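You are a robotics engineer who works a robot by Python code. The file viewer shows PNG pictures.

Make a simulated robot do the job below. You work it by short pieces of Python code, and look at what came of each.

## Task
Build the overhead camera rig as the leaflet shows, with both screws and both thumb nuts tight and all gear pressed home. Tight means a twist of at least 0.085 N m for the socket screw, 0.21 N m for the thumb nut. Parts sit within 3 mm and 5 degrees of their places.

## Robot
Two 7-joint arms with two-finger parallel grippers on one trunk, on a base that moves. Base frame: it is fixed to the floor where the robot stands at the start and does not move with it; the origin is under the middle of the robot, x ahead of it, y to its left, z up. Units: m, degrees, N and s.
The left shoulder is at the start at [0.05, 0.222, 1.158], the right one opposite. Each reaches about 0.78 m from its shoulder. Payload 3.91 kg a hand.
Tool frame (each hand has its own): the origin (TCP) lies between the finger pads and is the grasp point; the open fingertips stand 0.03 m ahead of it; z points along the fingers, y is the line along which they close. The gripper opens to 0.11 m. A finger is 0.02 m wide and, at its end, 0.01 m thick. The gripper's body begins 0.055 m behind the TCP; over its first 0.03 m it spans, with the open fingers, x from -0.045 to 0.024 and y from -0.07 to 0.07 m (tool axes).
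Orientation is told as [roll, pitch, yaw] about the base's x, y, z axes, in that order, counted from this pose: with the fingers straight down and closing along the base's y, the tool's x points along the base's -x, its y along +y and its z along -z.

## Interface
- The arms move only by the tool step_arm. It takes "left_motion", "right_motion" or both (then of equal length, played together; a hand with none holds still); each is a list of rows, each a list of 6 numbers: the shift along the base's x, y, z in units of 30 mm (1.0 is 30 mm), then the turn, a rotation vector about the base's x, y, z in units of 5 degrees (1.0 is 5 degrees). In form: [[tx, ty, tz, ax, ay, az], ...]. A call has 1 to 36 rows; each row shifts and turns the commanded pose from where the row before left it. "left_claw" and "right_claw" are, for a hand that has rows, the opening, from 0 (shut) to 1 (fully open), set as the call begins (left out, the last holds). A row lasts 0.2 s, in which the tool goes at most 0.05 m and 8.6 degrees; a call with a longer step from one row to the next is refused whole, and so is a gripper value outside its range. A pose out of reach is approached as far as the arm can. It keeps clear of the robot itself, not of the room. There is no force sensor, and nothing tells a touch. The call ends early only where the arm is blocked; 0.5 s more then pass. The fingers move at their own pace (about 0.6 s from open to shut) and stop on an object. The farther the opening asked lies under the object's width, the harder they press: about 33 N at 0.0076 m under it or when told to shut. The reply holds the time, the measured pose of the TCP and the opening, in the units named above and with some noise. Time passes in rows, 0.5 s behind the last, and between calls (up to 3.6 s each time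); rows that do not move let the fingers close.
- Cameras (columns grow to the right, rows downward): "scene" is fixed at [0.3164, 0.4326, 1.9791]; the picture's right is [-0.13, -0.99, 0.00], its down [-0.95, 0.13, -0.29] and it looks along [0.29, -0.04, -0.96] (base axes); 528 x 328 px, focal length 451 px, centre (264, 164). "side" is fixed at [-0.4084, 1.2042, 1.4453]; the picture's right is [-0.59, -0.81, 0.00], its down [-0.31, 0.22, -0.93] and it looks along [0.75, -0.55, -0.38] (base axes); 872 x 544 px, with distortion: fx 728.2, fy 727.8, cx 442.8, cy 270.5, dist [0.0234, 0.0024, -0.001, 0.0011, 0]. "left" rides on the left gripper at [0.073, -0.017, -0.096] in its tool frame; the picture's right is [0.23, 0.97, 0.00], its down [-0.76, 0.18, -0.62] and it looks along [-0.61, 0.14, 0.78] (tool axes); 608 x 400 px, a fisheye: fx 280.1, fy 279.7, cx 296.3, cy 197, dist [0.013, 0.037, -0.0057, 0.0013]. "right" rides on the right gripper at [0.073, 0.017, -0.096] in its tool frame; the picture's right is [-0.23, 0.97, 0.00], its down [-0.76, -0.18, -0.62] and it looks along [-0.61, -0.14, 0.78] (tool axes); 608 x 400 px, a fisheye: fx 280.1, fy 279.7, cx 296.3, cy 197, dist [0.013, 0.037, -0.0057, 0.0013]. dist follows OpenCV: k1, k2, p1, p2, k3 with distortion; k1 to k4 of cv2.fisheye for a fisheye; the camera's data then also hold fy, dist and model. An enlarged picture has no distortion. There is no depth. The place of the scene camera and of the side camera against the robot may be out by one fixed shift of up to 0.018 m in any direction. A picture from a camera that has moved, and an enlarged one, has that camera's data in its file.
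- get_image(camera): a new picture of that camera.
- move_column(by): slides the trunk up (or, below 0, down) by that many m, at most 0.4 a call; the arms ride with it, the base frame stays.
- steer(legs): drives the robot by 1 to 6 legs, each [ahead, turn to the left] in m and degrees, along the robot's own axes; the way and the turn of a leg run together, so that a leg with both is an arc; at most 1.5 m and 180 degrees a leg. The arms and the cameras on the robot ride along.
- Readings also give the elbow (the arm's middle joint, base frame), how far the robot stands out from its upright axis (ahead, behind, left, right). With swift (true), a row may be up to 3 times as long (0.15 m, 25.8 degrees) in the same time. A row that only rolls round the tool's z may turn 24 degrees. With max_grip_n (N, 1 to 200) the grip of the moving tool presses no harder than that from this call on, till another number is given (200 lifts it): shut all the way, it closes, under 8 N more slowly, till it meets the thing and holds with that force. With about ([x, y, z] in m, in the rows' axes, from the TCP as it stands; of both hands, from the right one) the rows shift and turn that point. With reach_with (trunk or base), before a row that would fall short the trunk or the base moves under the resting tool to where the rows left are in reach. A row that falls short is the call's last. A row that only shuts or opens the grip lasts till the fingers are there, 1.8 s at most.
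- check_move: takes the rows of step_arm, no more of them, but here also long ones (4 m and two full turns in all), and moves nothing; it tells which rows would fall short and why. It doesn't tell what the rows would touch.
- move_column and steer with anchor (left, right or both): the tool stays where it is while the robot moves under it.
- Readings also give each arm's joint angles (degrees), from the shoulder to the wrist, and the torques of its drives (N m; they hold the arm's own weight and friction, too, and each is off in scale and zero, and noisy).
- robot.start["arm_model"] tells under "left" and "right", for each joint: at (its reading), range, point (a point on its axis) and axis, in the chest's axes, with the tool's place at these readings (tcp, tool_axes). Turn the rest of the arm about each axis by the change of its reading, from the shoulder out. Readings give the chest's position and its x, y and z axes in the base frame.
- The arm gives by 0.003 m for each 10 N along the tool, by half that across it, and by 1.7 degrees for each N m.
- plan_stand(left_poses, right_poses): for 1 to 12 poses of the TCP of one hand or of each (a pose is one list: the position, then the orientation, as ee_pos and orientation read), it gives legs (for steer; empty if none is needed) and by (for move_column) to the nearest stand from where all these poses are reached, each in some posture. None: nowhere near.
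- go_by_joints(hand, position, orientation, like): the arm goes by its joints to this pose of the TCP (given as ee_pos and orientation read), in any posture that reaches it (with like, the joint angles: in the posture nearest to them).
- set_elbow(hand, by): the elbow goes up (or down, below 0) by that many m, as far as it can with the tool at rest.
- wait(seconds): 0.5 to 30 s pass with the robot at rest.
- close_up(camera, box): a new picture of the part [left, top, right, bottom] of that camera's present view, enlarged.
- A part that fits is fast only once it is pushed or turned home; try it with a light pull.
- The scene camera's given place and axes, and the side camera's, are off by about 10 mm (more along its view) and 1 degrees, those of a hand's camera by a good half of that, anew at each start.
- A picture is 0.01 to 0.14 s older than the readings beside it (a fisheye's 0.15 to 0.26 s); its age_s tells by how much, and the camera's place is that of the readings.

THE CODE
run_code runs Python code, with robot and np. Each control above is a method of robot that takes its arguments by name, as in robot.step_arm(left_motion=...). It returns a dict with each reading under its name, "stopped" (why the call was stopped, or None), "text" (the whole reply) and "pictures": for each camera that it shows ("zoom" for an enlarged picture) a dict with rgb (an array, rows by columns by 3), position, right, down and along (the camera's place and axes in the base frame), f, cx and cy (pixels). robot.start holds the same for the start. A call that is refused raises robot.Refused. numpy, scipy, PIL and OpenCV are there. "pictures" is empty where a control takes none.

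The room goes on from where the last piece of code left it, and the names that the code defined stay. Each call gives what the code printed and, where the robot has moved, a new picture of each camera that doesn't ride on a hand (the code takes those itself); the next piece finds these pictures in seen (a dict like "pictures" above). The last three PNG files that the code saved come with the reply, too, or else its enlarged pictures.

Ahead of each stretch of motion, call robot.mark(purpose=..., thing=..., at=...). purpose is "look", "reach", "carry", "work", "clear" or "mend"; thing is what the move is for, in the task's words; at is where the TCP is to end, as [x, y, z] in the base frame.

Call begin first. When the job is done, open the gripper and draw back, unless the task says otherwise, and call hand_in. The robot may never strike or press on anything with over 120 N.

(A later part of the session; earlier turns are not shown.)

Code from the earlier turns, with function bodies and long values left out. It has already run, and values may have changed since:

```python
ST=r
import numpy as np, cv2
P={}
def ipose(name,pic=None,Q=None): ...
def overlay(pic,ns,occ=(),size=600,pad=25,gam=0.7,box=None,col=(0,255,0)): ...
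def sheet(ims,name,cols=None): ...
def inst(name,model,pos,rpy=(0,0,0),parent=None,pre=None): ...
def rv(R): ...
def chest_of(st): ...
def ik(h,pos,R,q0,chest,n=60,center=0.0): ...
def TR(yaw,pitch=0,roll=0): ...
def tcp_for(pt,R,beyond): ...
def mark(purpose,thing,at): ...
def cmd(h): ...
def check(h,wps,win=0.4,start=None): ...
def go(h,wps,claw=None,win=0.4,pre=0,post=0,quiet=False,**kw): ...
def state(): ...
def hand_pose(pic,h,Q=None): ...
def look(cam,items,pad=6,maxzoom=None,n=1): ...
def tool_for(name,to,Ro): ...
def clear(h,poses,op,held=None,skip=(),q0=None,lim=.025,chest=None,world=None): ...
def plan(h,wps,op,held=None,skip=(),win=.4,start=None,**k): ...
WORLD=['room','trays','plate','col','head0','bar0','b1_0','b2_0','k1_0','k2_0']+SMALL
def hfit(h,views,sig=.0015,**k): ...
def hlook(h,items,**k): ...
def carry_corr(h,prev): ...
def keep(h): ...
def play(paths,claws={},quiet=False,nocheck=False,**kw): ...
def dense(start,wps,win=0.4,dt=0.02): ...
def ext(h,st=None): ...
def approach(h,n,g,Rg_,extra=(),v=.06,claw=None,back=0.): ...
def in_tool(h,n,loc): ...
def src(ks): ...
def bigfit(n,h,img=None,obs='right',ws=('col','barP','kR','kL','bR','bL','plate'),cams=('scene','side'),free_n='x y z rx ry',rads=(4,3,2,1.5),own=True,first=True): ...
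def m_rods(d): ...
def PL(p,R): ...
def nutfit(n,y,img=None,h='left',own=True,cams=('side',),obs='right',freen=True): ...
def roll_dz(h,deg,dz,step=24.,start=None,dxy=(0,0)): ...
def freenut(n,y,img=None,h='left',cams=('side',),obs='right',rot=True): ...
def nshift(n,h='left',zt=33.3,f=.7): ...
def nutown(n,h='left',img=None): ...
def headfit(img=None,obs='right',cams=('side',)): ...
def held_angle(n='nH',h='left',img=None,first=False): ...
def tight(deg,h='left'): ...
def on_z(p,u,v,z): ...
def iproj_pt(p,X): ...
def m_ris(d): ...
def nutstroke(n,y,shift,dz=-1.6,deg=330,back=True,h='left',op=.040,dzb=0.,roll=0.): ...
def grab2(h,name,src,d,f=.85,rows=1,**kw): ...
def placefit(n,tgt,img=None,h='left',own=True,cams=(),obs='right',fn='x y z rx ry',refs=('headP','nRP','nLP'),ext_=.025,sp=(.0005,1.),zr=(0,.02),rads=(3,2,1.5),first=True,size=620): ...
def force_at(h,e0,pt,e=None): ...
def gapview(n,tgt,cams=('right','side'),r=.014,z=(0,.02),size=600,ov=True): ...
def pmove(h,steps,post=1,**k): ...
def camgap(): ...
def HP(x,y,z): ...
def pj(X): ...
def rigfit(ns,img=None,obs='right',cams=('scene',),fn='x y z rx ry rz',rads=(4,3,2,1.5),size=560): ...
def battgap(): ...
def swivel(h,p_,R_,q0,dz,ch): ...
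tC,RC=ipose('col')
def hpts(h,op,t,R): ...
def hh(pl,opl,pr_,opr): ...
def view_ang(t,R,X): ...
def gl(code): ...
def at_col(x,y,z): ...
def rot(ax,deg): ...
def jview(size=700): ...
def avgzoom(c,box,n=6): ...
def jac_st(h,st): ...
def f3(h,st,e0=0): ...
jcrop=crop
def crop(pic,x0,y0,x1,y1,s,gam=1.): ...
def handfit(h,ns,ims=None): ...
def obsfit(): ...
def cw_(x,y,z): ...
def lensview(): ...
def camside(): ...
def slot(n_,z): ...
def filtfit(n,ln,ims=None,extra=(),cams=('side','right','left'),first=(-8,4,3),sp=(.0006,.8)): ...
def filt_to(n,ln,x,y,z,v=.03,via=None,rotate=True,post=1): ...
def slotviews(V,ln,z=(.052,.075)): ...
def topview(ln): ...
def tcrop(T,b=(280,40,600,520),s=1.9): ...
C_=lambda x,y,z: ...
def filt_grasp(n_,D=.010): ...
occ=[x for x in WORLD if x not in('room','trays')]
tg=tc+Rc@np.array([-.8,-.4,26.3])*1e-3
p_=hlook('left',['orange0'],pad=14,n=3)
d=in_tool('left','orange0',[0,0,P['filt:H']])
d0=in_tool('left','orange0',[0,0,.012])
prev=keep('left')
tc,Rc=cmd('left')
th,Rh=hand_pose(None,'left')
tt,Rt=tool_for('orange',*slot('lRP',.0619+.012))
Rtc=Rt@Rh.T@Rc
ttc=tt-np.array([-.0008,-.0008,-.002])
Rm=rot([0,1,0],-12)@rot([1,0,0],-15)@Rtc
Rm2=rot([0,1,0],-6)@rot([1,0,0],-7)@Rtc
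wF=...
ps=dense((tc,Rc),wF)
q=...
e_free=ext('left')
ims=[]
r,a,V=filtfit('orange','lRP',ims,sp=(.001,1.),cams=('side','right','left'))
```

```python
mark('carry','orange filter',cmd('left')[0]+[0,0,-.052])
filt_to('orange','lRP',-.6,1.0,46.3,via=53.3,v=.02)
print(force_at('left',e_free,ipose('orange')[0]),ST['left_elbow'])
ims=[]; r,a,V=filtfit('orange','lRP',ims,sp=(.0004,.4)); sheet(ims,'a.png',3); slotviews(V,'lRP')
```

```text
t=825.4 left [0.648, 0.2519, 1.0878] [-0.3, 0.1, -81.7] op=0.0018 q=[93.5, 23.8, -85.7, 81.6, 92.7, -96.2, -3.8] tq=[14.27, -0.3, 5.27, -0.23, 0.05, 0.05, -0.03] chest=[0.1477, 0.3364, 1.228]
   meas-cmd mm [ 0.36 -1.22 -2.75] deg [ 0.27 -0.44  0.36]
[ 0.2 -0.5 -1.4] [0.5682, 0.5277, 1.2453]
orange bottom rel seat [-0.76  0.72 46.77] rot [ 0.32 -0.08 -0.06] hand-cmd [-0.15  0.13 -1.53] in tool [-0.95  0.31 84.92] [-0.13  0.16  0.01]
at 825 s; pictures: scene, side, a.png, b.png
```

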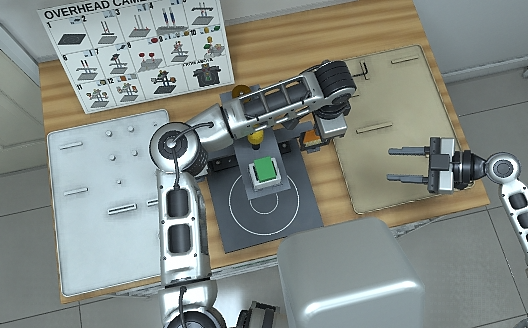

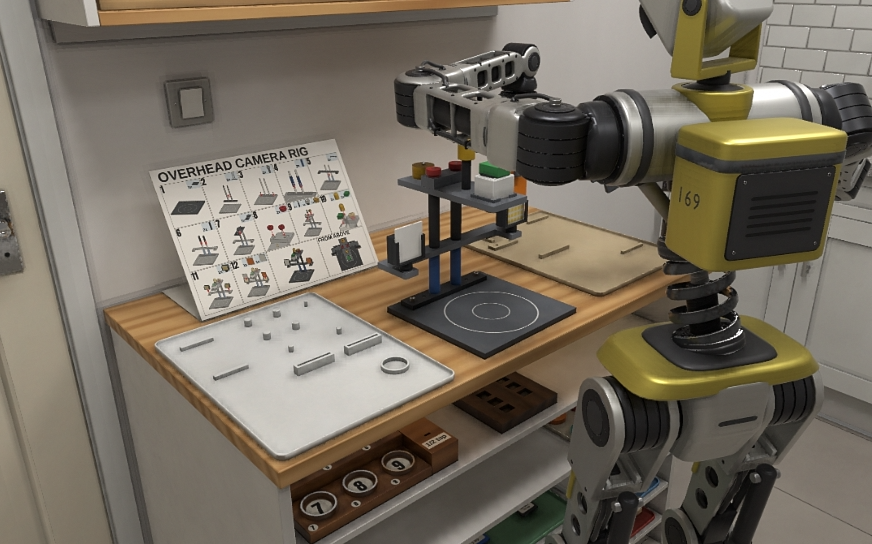

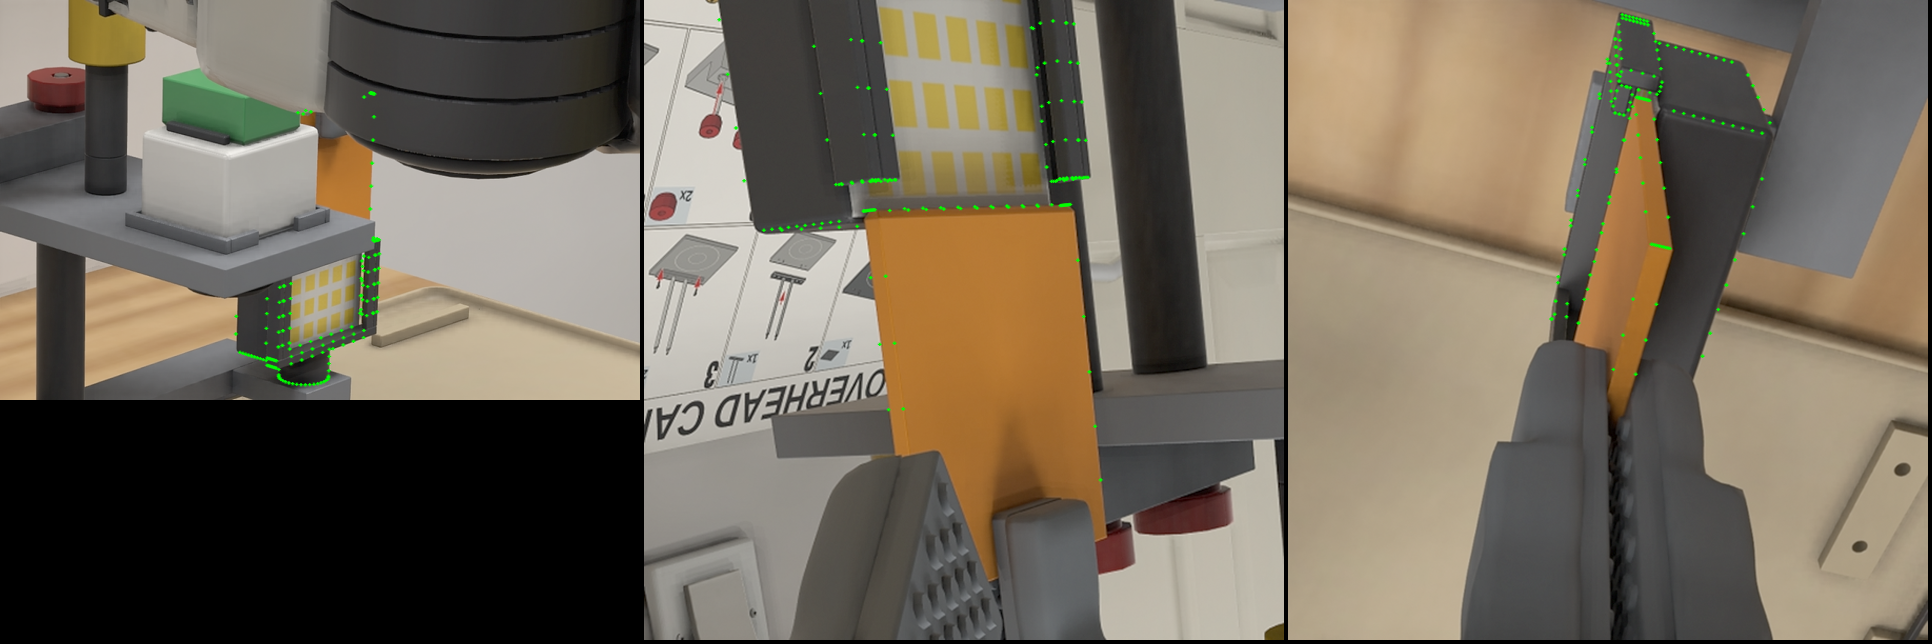

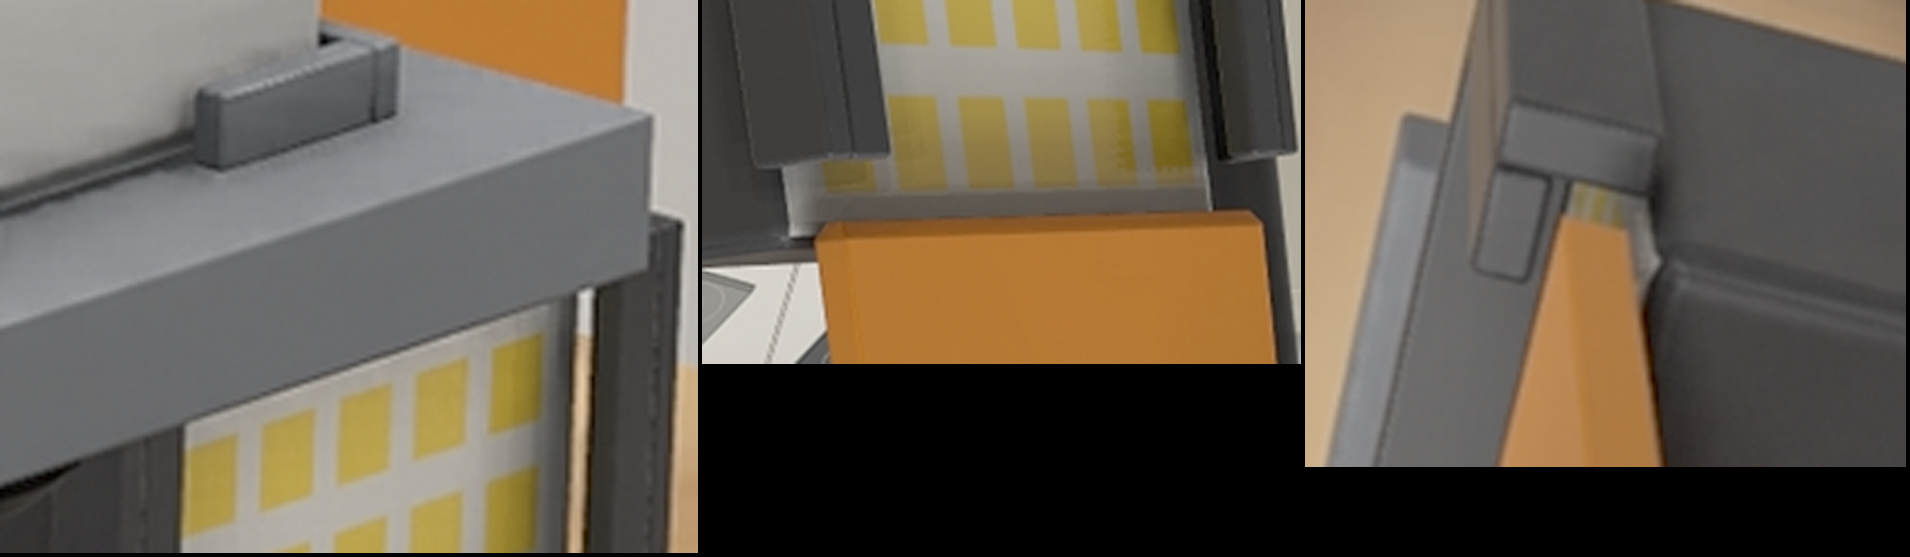

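```python
pmove('left',[((.6,-.5,-1),.012),((.6,-.5,-14.5),.025)],max_grip_n=6,claw=0.)
print(force_at('left',e_free,ipose('orange')[0]),ST['left_elbow'])
ims=[]; r,a,V=filtfit('orange','lRP',ims,sp=(.0006,1.)); sheet(ims,'a.png',3); slotviews(V,'lRP',(.045,.07))
clear('left',[(cmd('left')[0]+[0,0,-z],cmd('left')[1]) for z in np.arange(0,.034,.011)],.012,q0=np.array(ST['left_joint angles']),lim=.04)
```

```text
t=826.9 left [0.6476, 0.2515, 1.0742] [-0.5, -0.5, -82.0] op=0.0025 q=[92.0, 24.1, -86.0, 81.9, 91.6, -94.6, -3.9] tq=[14.37, -0.48, 5.47, -0.42, 0.07, -0.02, -0.06] chest=[0.1477, 0.3364, 1.228]
   meas-cmd mm [-0.7  -1.21 -1.85] deg [-0.35 -0.33  0.06]
[ 0.2 -0.2 -0.8] [0.5677, 0.5293, 1.239]
orange bottom rel seat [-0.67 -0.41 33.81] rot [-0.19  0.38  0.01] hand-cmd [-0.08 -0.23 -0.06] in tool [-0.52  0.16 84.85] [ 0.04  0.16 -0.28]
4 rows; ik err 0.0000; q min [ 89.  24. -88.  81.  90. -95.  -5.] max [ 92.  24. -86.  82.  92. -92.  -5.] end [ 89.  24. -88.  82.  90. -92.  -5.] elbow [0.569 0.53  1.224]
   near: finger-lRP 7.7@3, cam-windP 23.7@3, fore-windP 29.7@3, cam-micP 30.3@3, cam-battP 37.4@3
at 827 s; pictures: scene, side, a.png, b.png
```

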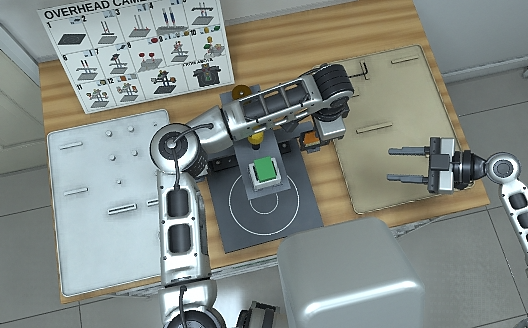

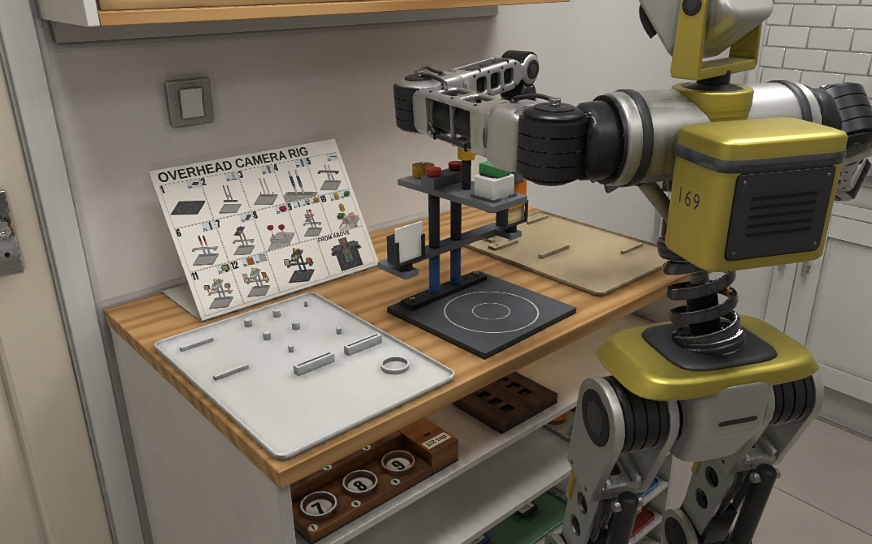

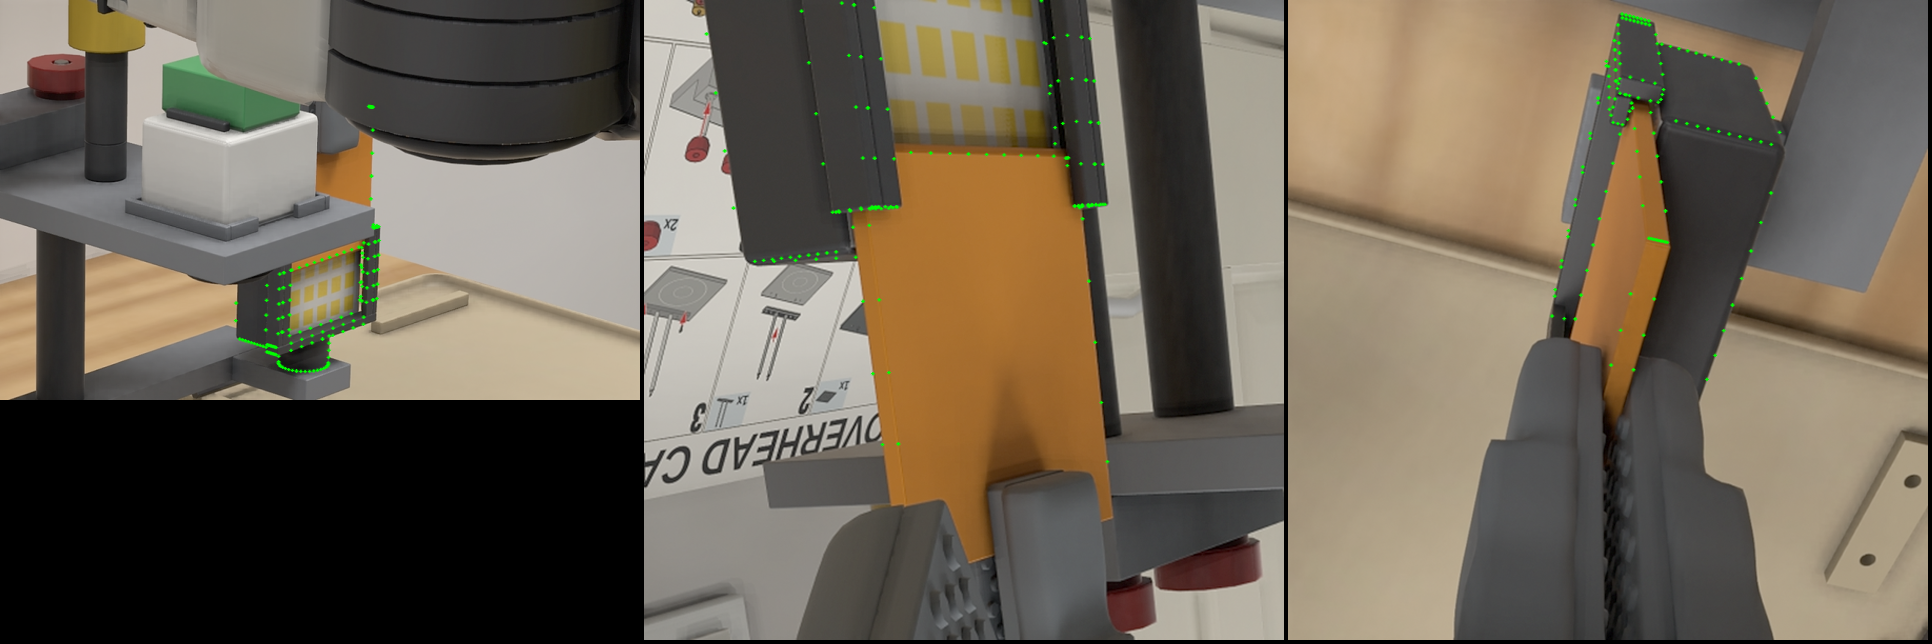

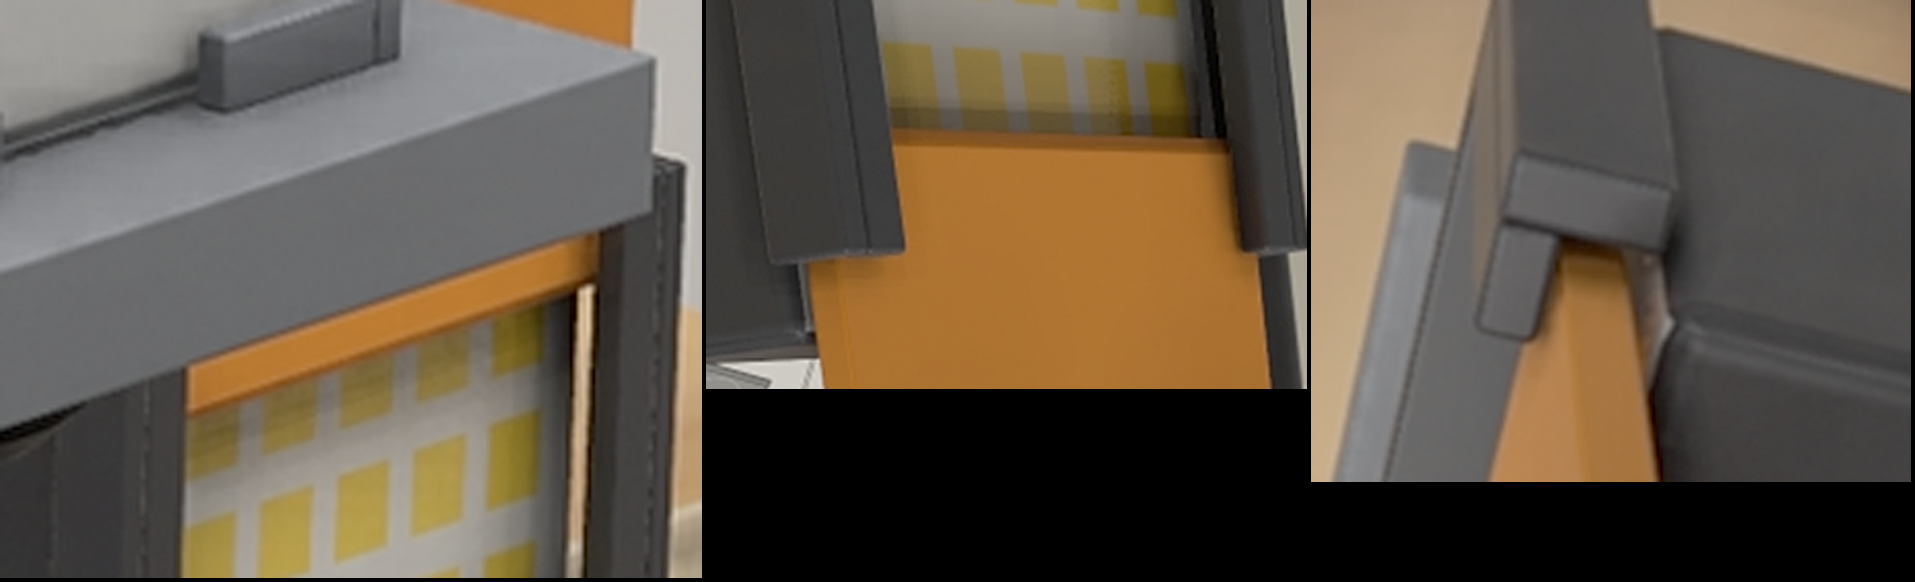

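```python
pmove('left',[((.4,.4,-27),.05),((.4,.4,-31.8),.02)])
print(force_at('left',e_free,ipose('orange')[0]),ST['left_elbow'])
ims=[]; r,a,V=filtfit('orange','lRP',ims,sp=(.0008,1.)); sheet(ims,'a.png',3); slotviews(V,'lRP',(.012,.04))
clear('left',[hand_pose(None,'left')],.012,q0=np.array(ST['left_joint angles']),lim=.04)
J12=jview()
```

```text
t=828.6 left [0.6477, 0.2512, 1.0423] [-0.5, -0.5, -82.0] op=0.0025 q=[88.7, 24.4, -87.1, 82.4, 89.0, -91.7, -3.9] tq=[13.05, -0.99, 4.81, -0.41, -0.07, -0.09, -0.01] chest=[0.1476, 0.3364, 1.228]
   meas-cmd mm [-0.94 -1.96 -1.95] deg [-0.35 -0.33  0.06]
[ 0.6 -0.1 -3.3] [0.5698, 0.5286, 1.2223]
orange bottom rel seat [0.3  0.84 1.58] rot [0.11 0.57 0.22] hand-cmd [ 0.51 -0.   -0.4 ] in tool [ 0.08  0.06 84.94] [ 0.19  0.46 -0.41]
1 rows; ik err 0.0000; q min [ 89.  25. -87.  82.  89. -92.  -5.] max [ 89.  25. -87.  82.  89. -92.  -5.] end [ 89.  25. -87.  82.  89. -92.  -5.] elbow [0.569 0.532 1.223]
   near: finger-lRP 8.5@0, cam-windP 22.5@0, cam-micP 29.0@0, fore-windP 29.4@0, cam-battP 36.8@0
at 829 s; pictures: scene, side, a.png, b.png
```

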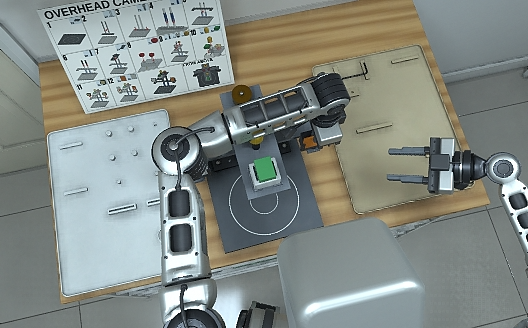

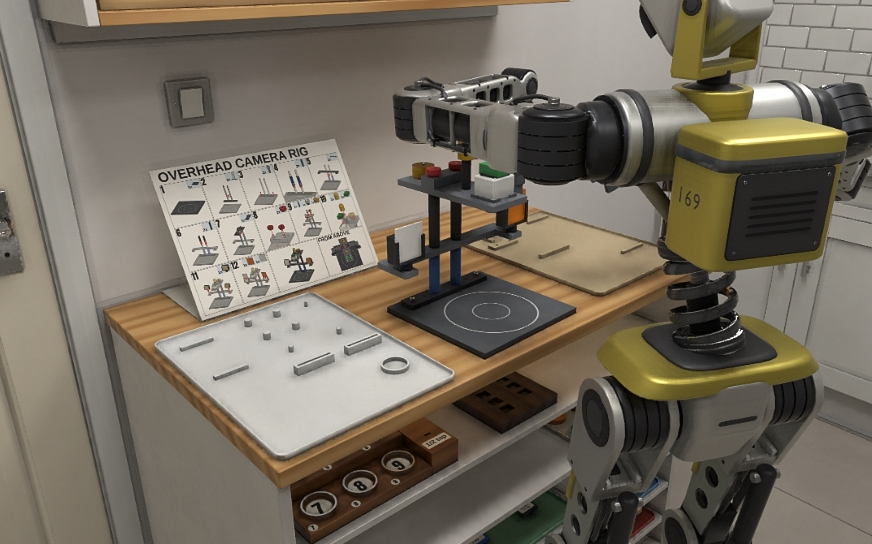

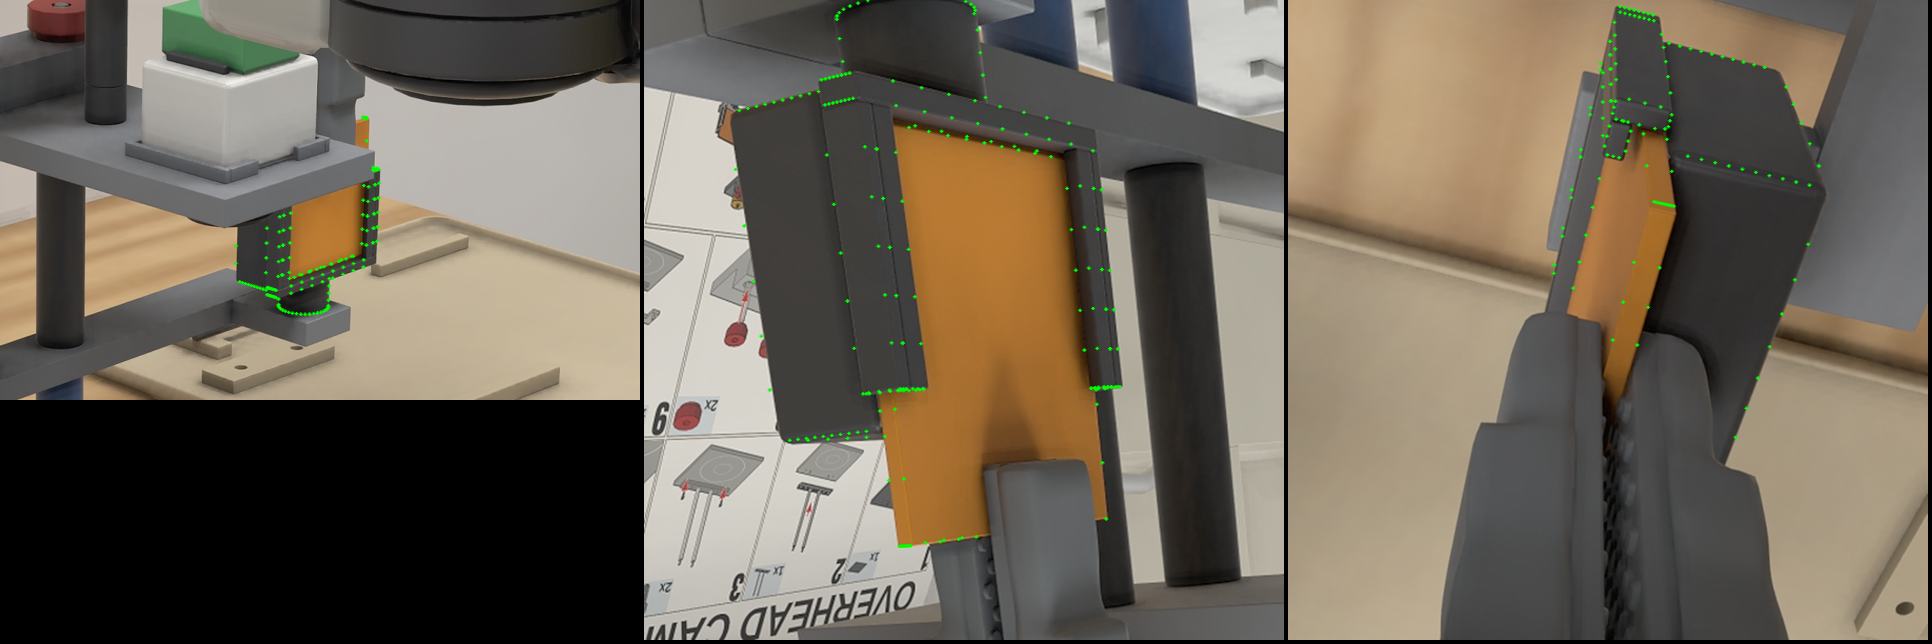

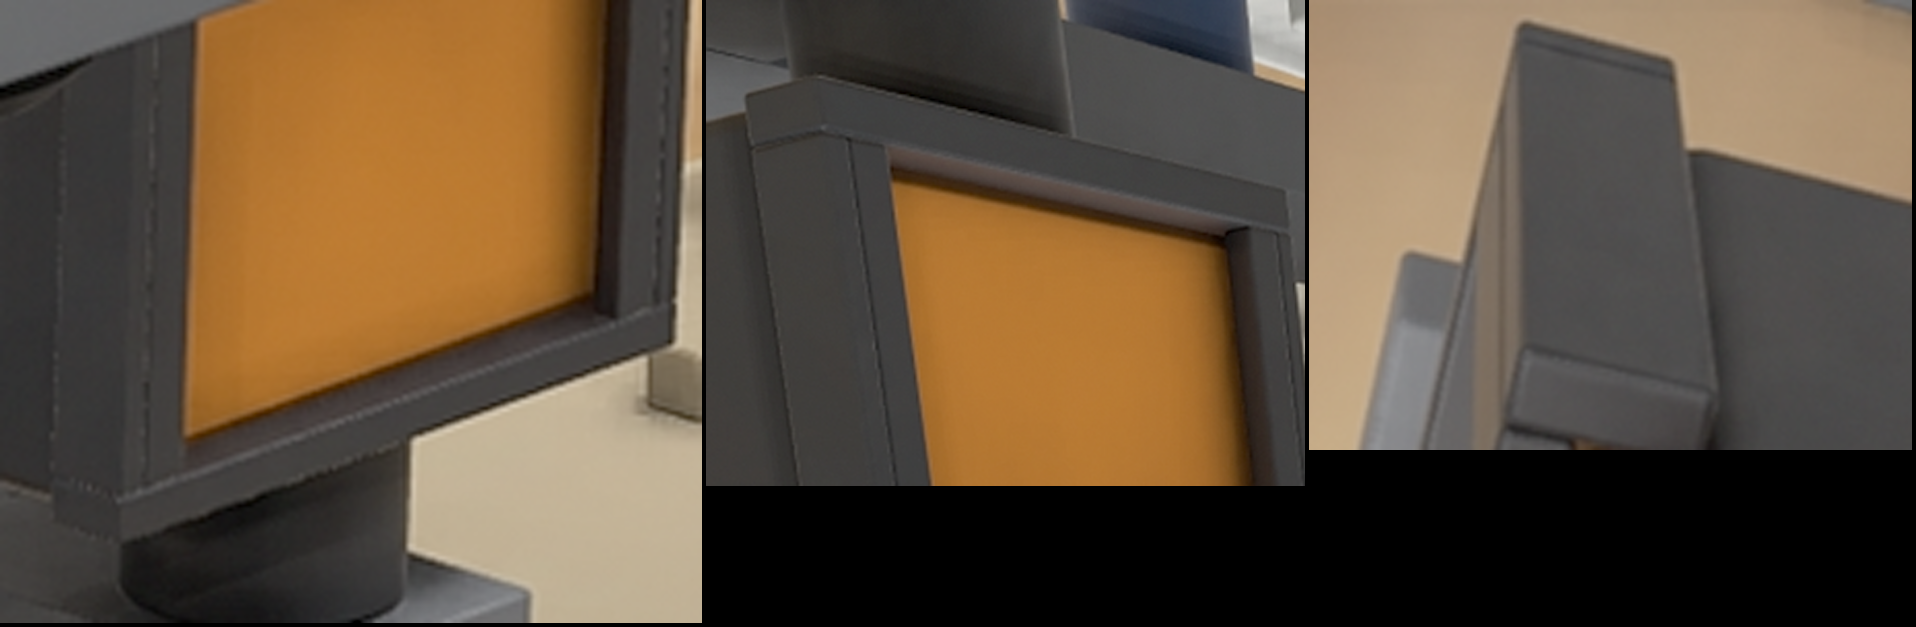

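```python
tc,Rc=cmd('left'); C_=lambda x,y,z: tc+RC@np.array([x,y,z])*1e-3
inst('orangeP','filt',(-.00907,0,.01972+.0012),parent='lRP')
if 'orangeP' not in WORLD: WORLD.append('orangeP')
mark('work','orange filter',C_(-2,0,9))
play({'left':[cmd('left')]},{'left':.012},quiet=True); print(ST['left_opening']); assert ST['left_opening']>.009
go('left',[(C_(-2,-.3,15.5),Rc,.06)],quiet=True)
handfit('left',['lRP','orangeP']); d=in_tool('left','orangeP',[0,0,P['filt:H']]); print(np.round(d,2),ST['left_elbow']); assert d[2]>31.3
play({'left':[cmd('left')]},{'left':0.},max_grip_n=200,quiet=True); print(ST['left_opening']); assert ST['left_opening']<.001
gap=d[2]-30
pmove('left',[((0,0,-gap-.5),.02),((-.6,1.0,-gap-8.5),.018)],post=1)
print(force_at('left',e_free,ipose('orangeP')[0]),ST['left_elbow'])
obsfit(); p_=look('right',['lRP','orangeP',slot('lRP',.1)[0]],pad=8,n=3); occ=[x for x in WORLD if x not in('room','trays')]
J13=jview()
sheet([overlay(p_,['lRP','orangeP'],size=735,occ=occ,box=(0,0,608,608)),jcrop(J13)],'a.png',2)
```

```text
0.0123
hand-cmd [ 1.13 -0.45 -2.42]
[-0.24  0.92 33.87] [0.57, 0.5306, 1.2309]
0.0
t=832.4 left [0.645, 0.2517, 1.0534] [-0.1, -0.8, -81.8] op=0.0000 q=[89.4, 24.6, -86.2, 83.2, 89.3, -92.8, -3.2] tq=[7.26, -0.42, 0.73, -0.22, 0.16, -0.08, -0.04] chest=[0.1467, 0.3358, 1.2279]
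   meas-cmd mm [-0.96 -1.78  6.02] deg [-0.59 -0.77  0.27]
[ -0.   -0.2 -16.4] [0.5694, 0.5305, 1.2244]
at 832 s; pictures: scene, side, a.png
```

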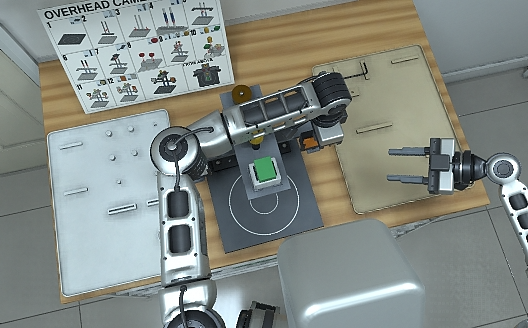

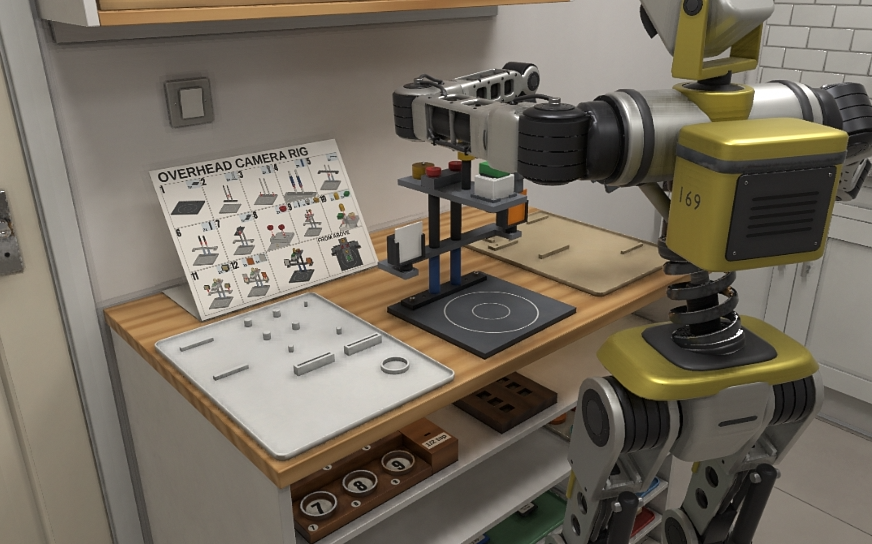

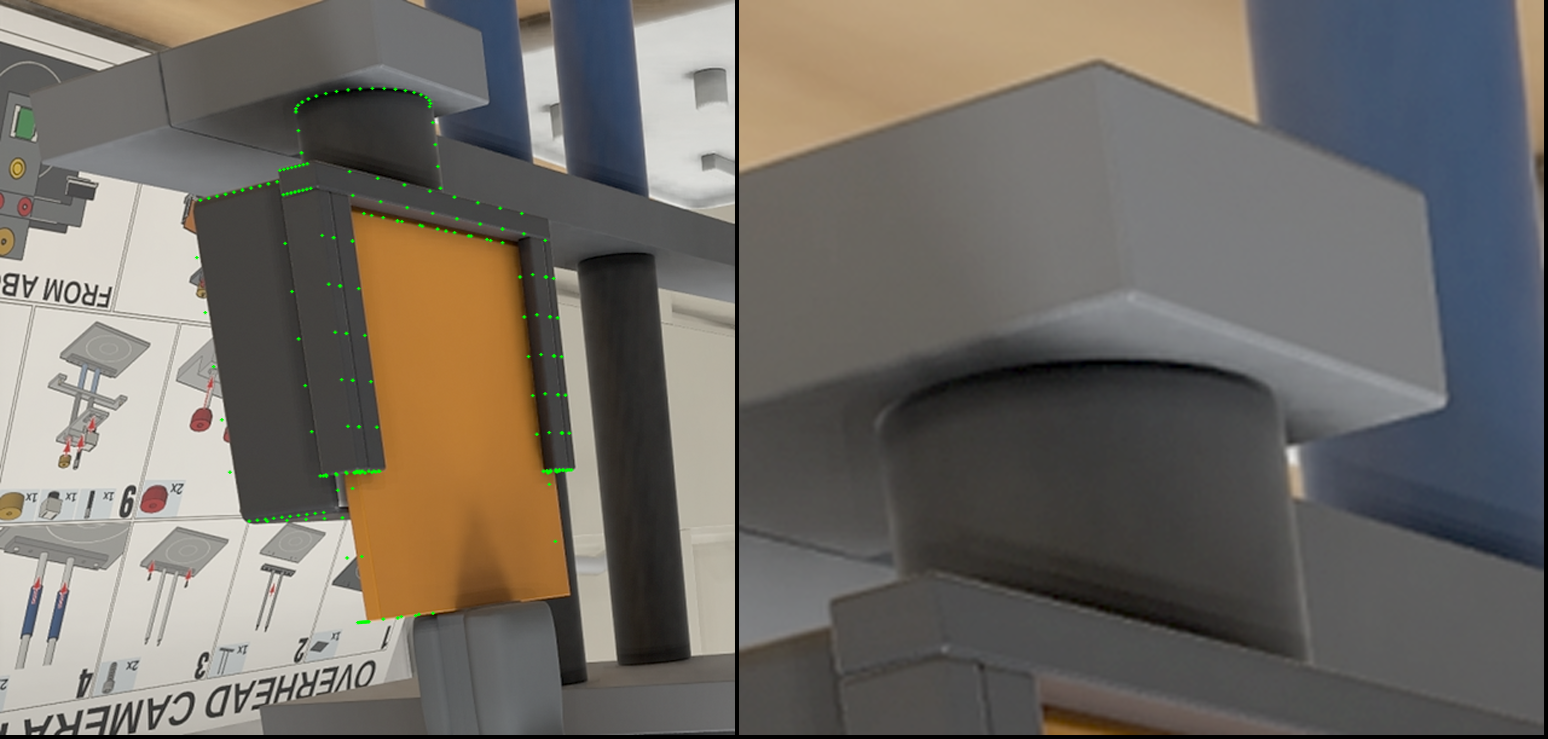

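```python
tc,Rc=cmd('left'); C_=lambda x,y,z: tc+RC@np.array([x,y,z])*1e-3
tl,Rl=ipose('lRP'); Rq=TR(8.2,5); gq=tcp_for(tl+Rl@[.008,0,.057],Rq,.030); hoq=np.array([-.0008,-.0005,-.0015])
print(np.round((gq-tC)@RC*1000,1))
wQ=[(C_(.3,-.7,10),Rc,.03),(C_(3,-.5,26),Rc,.08),(gq-hoq-Rq[:,2]*.047,Rq,.1)]
psQ=dense((tc,Rc),wQ); print([(np.round((t-tC)@RC*1000).astype(int).tolist(),round(np.degrees(np.linalg.norm(rv(R@Rc.T))))) for t,R in psQ])
clear('left',psQ[3:],.076,q0=np.array(ST['left_joint angles']),lim=.04)
clear('left',psQ[3:]+[(gq-Rq[:,2]*z,Rq) for z in(.035,.025,.015,.007,0)],.076,q0=np.array(ST['left_joint angles']),lim=.04)
clear('left',psQ[3:]+[(gq-Rq[:,2]*z,Rq) for z in(.035,.025,.015,.007,0)],.064,q0=np.array(ST['left_joint angles']),lim=.012)
```

```text
[ -41.5 -143.4  193.8]
[([-58, -141, 218], 0), ([-58, -142, 222], 0), ([-57, -142, 231], 0), ([-55, -142, 239], 2), ([-54, -142, 243], 8), ([-53, -142, 243], 15), ([-53, -142, 243], 23), ([-52, -142, 243], 30), ([-51, -142, 243], 38), ([-50, -142, 242], 45), ([-49, -142, 242], 53), ([-48, -143, 242], 60), ([-47, -143, 242], 68), ([-46, -143, 242], 75), ([-46, -143, 242], 83), ([-45, -143, 242], 88), ([-45, -143, 242], 90)]
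14 rows; ik err 0.0000; q min [ 91.  24. -86.  81.  86. -95.  -3.] max [ 92.  25. -85.  83.  91. -94.  87.] end [ 92.  24. -86.  83.  86. -94.  87.] elbow [0.568 0.529 1.239]
   near: finger-orangeP 19.0@11, cam-windP 32.1@0, finger-lRP 37.2@12
19 rows; ik err 0.0000; q min [ 87.  24. -89.  81.  83. -95.  -3.] max [ 92.  25. -85.  83.  91. -89.  87.] end [ 87.  24. -89.  82.  83. -89.  86.] elbow [0.568 0.529 1.216]
   near: finger-lRP 5.3@17, finger-orangeP 7.1@18, fore-windP 16.8@18, fore-micP 29.4@18, cam-windP 32.1@0, body-headP 39.9@18
19 rows; ik err 0.0000; q min [ 87.  24. -89.  81.  83. -95.  -3.] max [ 92.  25. -85.  83.  91. -89.  87.] end [ 87.  24. -89.  82.  83. -89.  86.] elbow [0.568 0.529 1.216]
   near: finger-lRP 0.5@18, finger-orangeP 2.4@18
at 832 s; pictures: none, as the robot has not moved
```

```python
mark('clear','orange filter',wQ[1][0]); play({'left':psQ[:4]},{},quiet=True)
mark('reach','right light',gq); play({'left':psQ[4:]+psQ[-1:]},{'left':.076}); print(ST['left_elbow'])
wp,im=approach('left','lRP',gq,Rq,extra=['barP','orangeP'])
print(np.round(wp[0]-cmd('left')[0],4),np.round(np.degrees(rv(wp[1]@cmd('left')[1].T)),2))
clear('left',[(cmd('left')[0]+(wp[0]-cmd('left')[0])*s_,wp[1]) for s_ in np.linspace(0,1,6)],.076,q0=np.array(ST['left_joint angles']),lim=.035)
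ims=[im]; rigfit(['lRP'],ims,cams=('side',)); rigfit(['orangeP'],None,cams=('side',)); sheet(ims,'a.png',3)
```

```text
t=836.8 left [0.6596, 0.2509, 1.0698] [0.3, -4.9, 8.4] op=0.0763 q=[91.0, 23.6, -86.5, 82.7, 85.4, -94.1, 87.3] tq=[14.5, -0.78, 5.55, -0.45, 0.02, 0.0, -0.1] chest=[0.1479, 0.336, 1.2342]
   meas-cmd mm [ 0.15 -2.62 -2.96] deg [0.28 0.14 0.23]
[0.5684, 0.5243, 1.2435]
hand-cmd [ 1.09 -1.79 -1.72]
[ 0.0022  0.0019 -0.0466] [-0.45 -0.35  0.03]
6 rows; ik err 0.0000; q min [ 87.  25. -89.  84.  82. -94.  87.] max [ 91.  25. -86.  84.  85. -89.  87.] end [ 87.  25. -89.  84.  82. -89.  87.] elbow [0.569 0.533 1.218]
   near: finger-lRP 4.1@5, finger-orangeP 5.6@5, fore-windP 19.0@5, fore-micP 31.7@5
lRP [ -47.16 -143.58  107.02] [-0.18  0.1  -0.18]
orangeP [ -55.97 -142.06  128.21] [ 0.15 -0.98 -1.35]
at 837 s; pictures: scene, side, a.png
```

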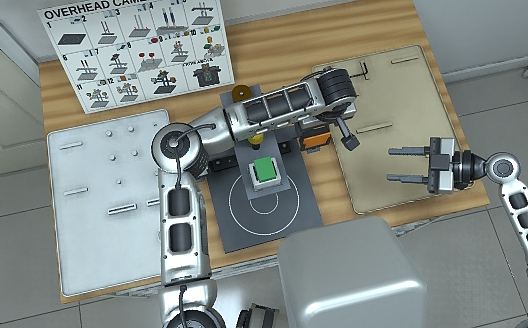

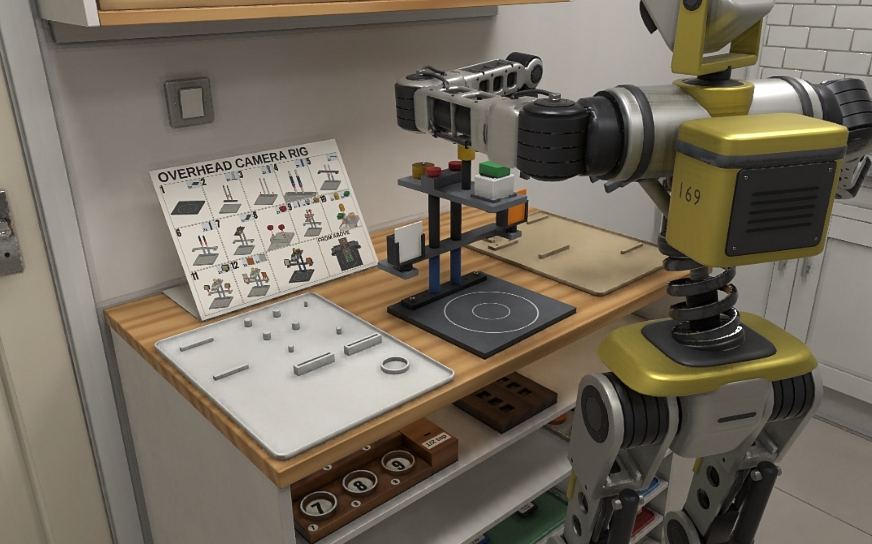

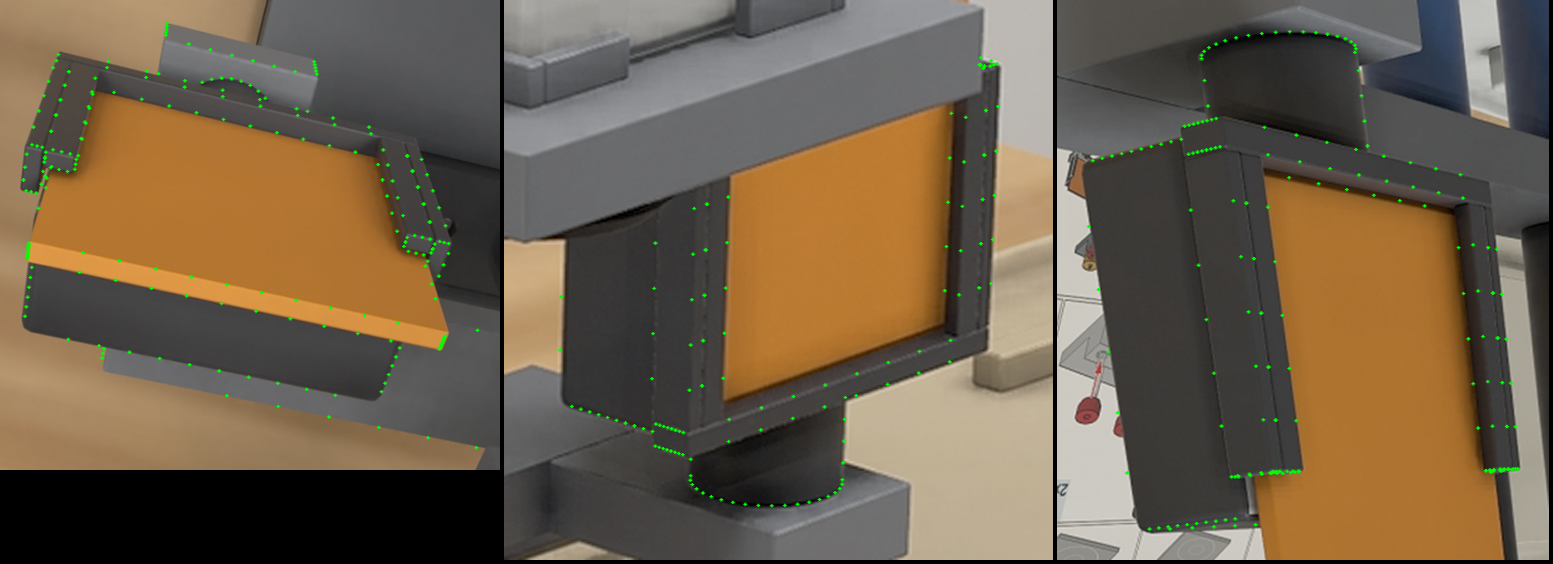

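```python
mark('reach','right light',wp[0]); go('left',[(wp[0]+[.001,-.0005,0],wp[1],.08)],post=1); print(ST['left_elbow'])
ims=[]; handfit('left',['lRP','barP','orangeP'],ims)
d=in_tool('left','lRP',[.008,0,.057]); print(np.round(d,2),np.round(f3('left',ST),1))
clear('left',[hand_pose(None,'left')],.076,q0=np.array(ST['left_joint angles']),lim=.035)
obsfit(); J14=jview(); sheet(ims+[jcrop(J14)],'a.png',2)
```

```text
t=838.2 left [0.6608, 0.2536, 1.0235] [-0.3, -5.4, 8.5] op=0.0763 q=[86.0, 24.5, -88.3, 83.5, 81.0, -89.1, 87.6] tq=[14.3, -0.04, 5.33, 0.47, 0.0, 0.03, -0.02] chest=[0.148, 0.3361, 1.2342]
   meas-cmd mm [-1.81 -1.29 -2.66] deg [ 0.21 -0.09  0.24]
[0.5661, 0.5301, 1.2128]
hand-cmd [-1.3  -1.38 -1.71]
[-1.09  0.06 30.07] [ 1.4  1.3 -0.5]
1 rows; ik err 0.0000; q min [ 86.  25. -88.  83.  81. -89.  87.] max [ 86.  25. -88.  83.  81. -89.  87.] end [ 86.  25. -88.  83.  81. -89.  87.] elbow [0.569 0.531 1.216]
   near: finger-lRP 4.4@0, finger-orangeP 5.9@0, fore-windP 16.8@0, fore-micP 29.5@0
at 838 s; pictures: scene, side, a.png
```

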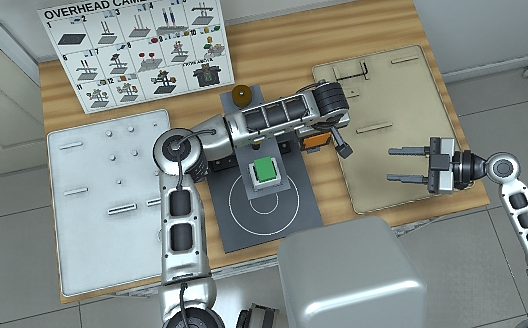

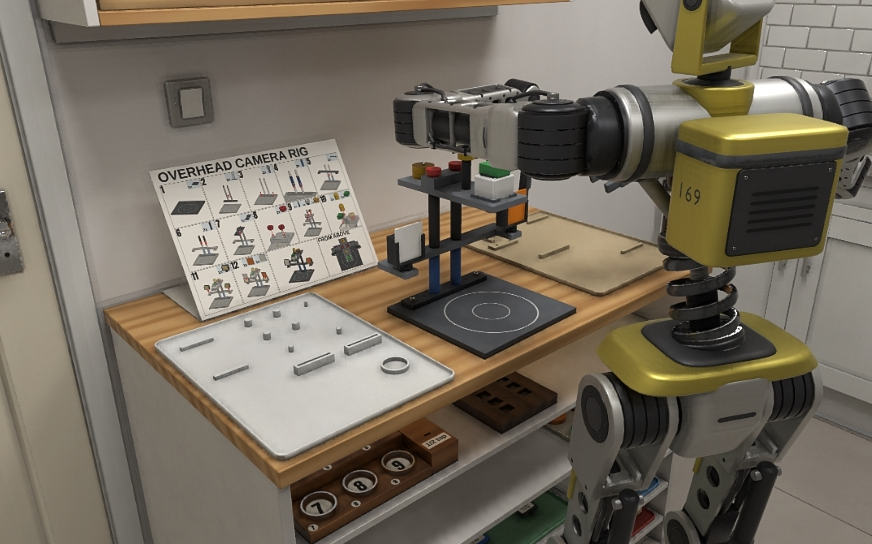

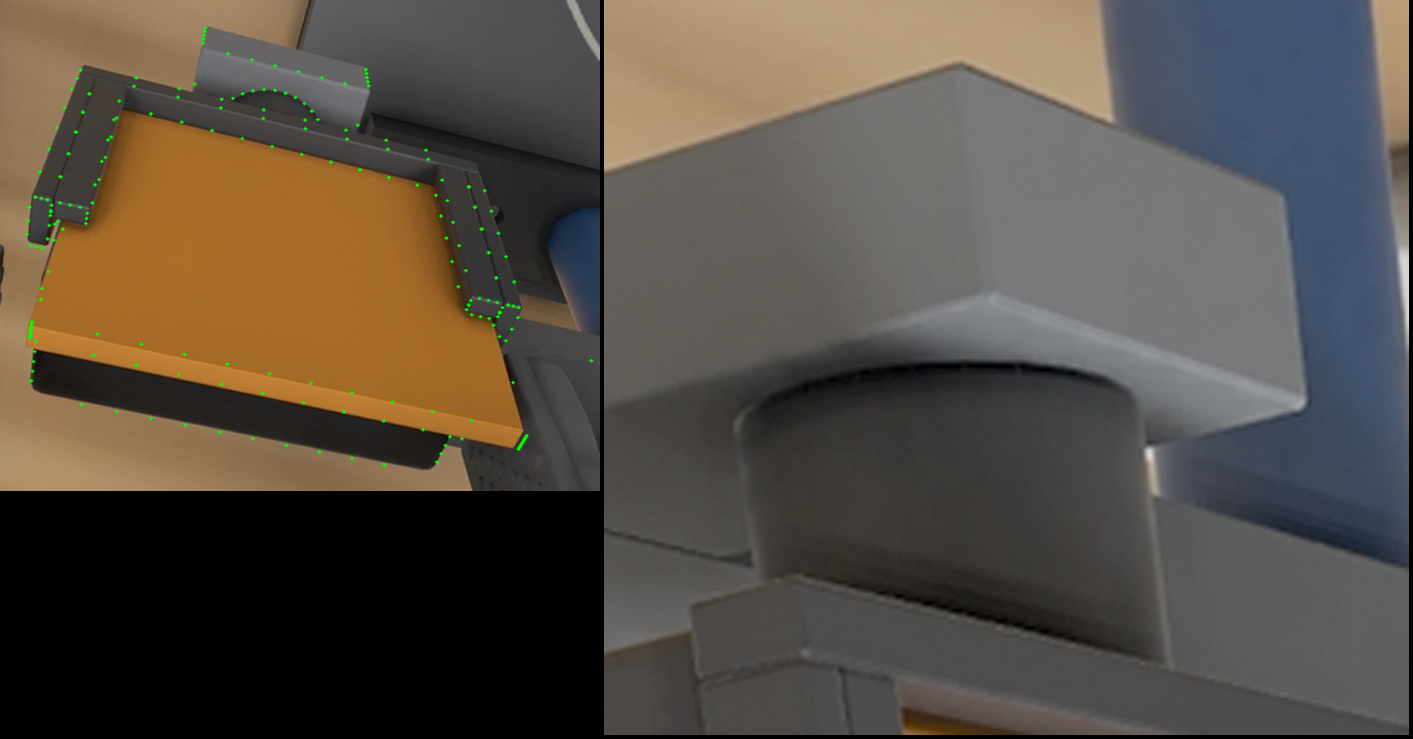

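```python
e_free=ext('left'); tc,Rc=cmd('left'); p1=(tc+RC@[.001,0,0],Rc)
mark('work','right light',tc+[0,0,.005])
prev=keep('left'); play({'left':[p1,p1]},{'left':0.},max_grip_n=3,quiet=True); carry_corr('left',prev); print(ST['left_opening'],np.round(f3('left',ST),1))
if ST['left_opening']>.0648: play({'left':[p1]},{'left':0.},quiet=True); print(ST['left_opening'])
pmove('left',[((0,0,6),.015)],post=1)
print(force_at('left',e_free,ipose('lRP')[0]),np.round(f3('left',ST),1))
obsfit(); J15=jview(); sheet([jcrop(J14),jcrop(J15)],'a.png',2)
handfit('left',['lRP','barP']); print(np.round(in_tool('left','lRP',[.008,0,.057]),2))
```

```text
0.0661 [ 1.8  0.9 -0.6]
0.0643
t=840.6 left [0.6629, 0.2513, 1.0276] [-0.2, -5.4, 8.5] op=0.0644 q=[86.5, 24.2, -87.9, 82.8, 81.4, -89.8, 87.1] tq=[16.47, -1.41, 6.65, 0.22, -0.04, 0.29, -0.02] chest=[0.1481, 0.3363, 1.2342]
   meas-cmd mm [-0.7  -3.74 -4.56] deg [ 0.31 -0.07  0.25]
[ 0.1 -1.   3.7] [ 1.6 -0.2  3.1]
hand-cmd [-0.46 -1.51 -4.39]
[ 1.    0.24 33.21]
at 841 s; pictures: scene, side, a.png
```

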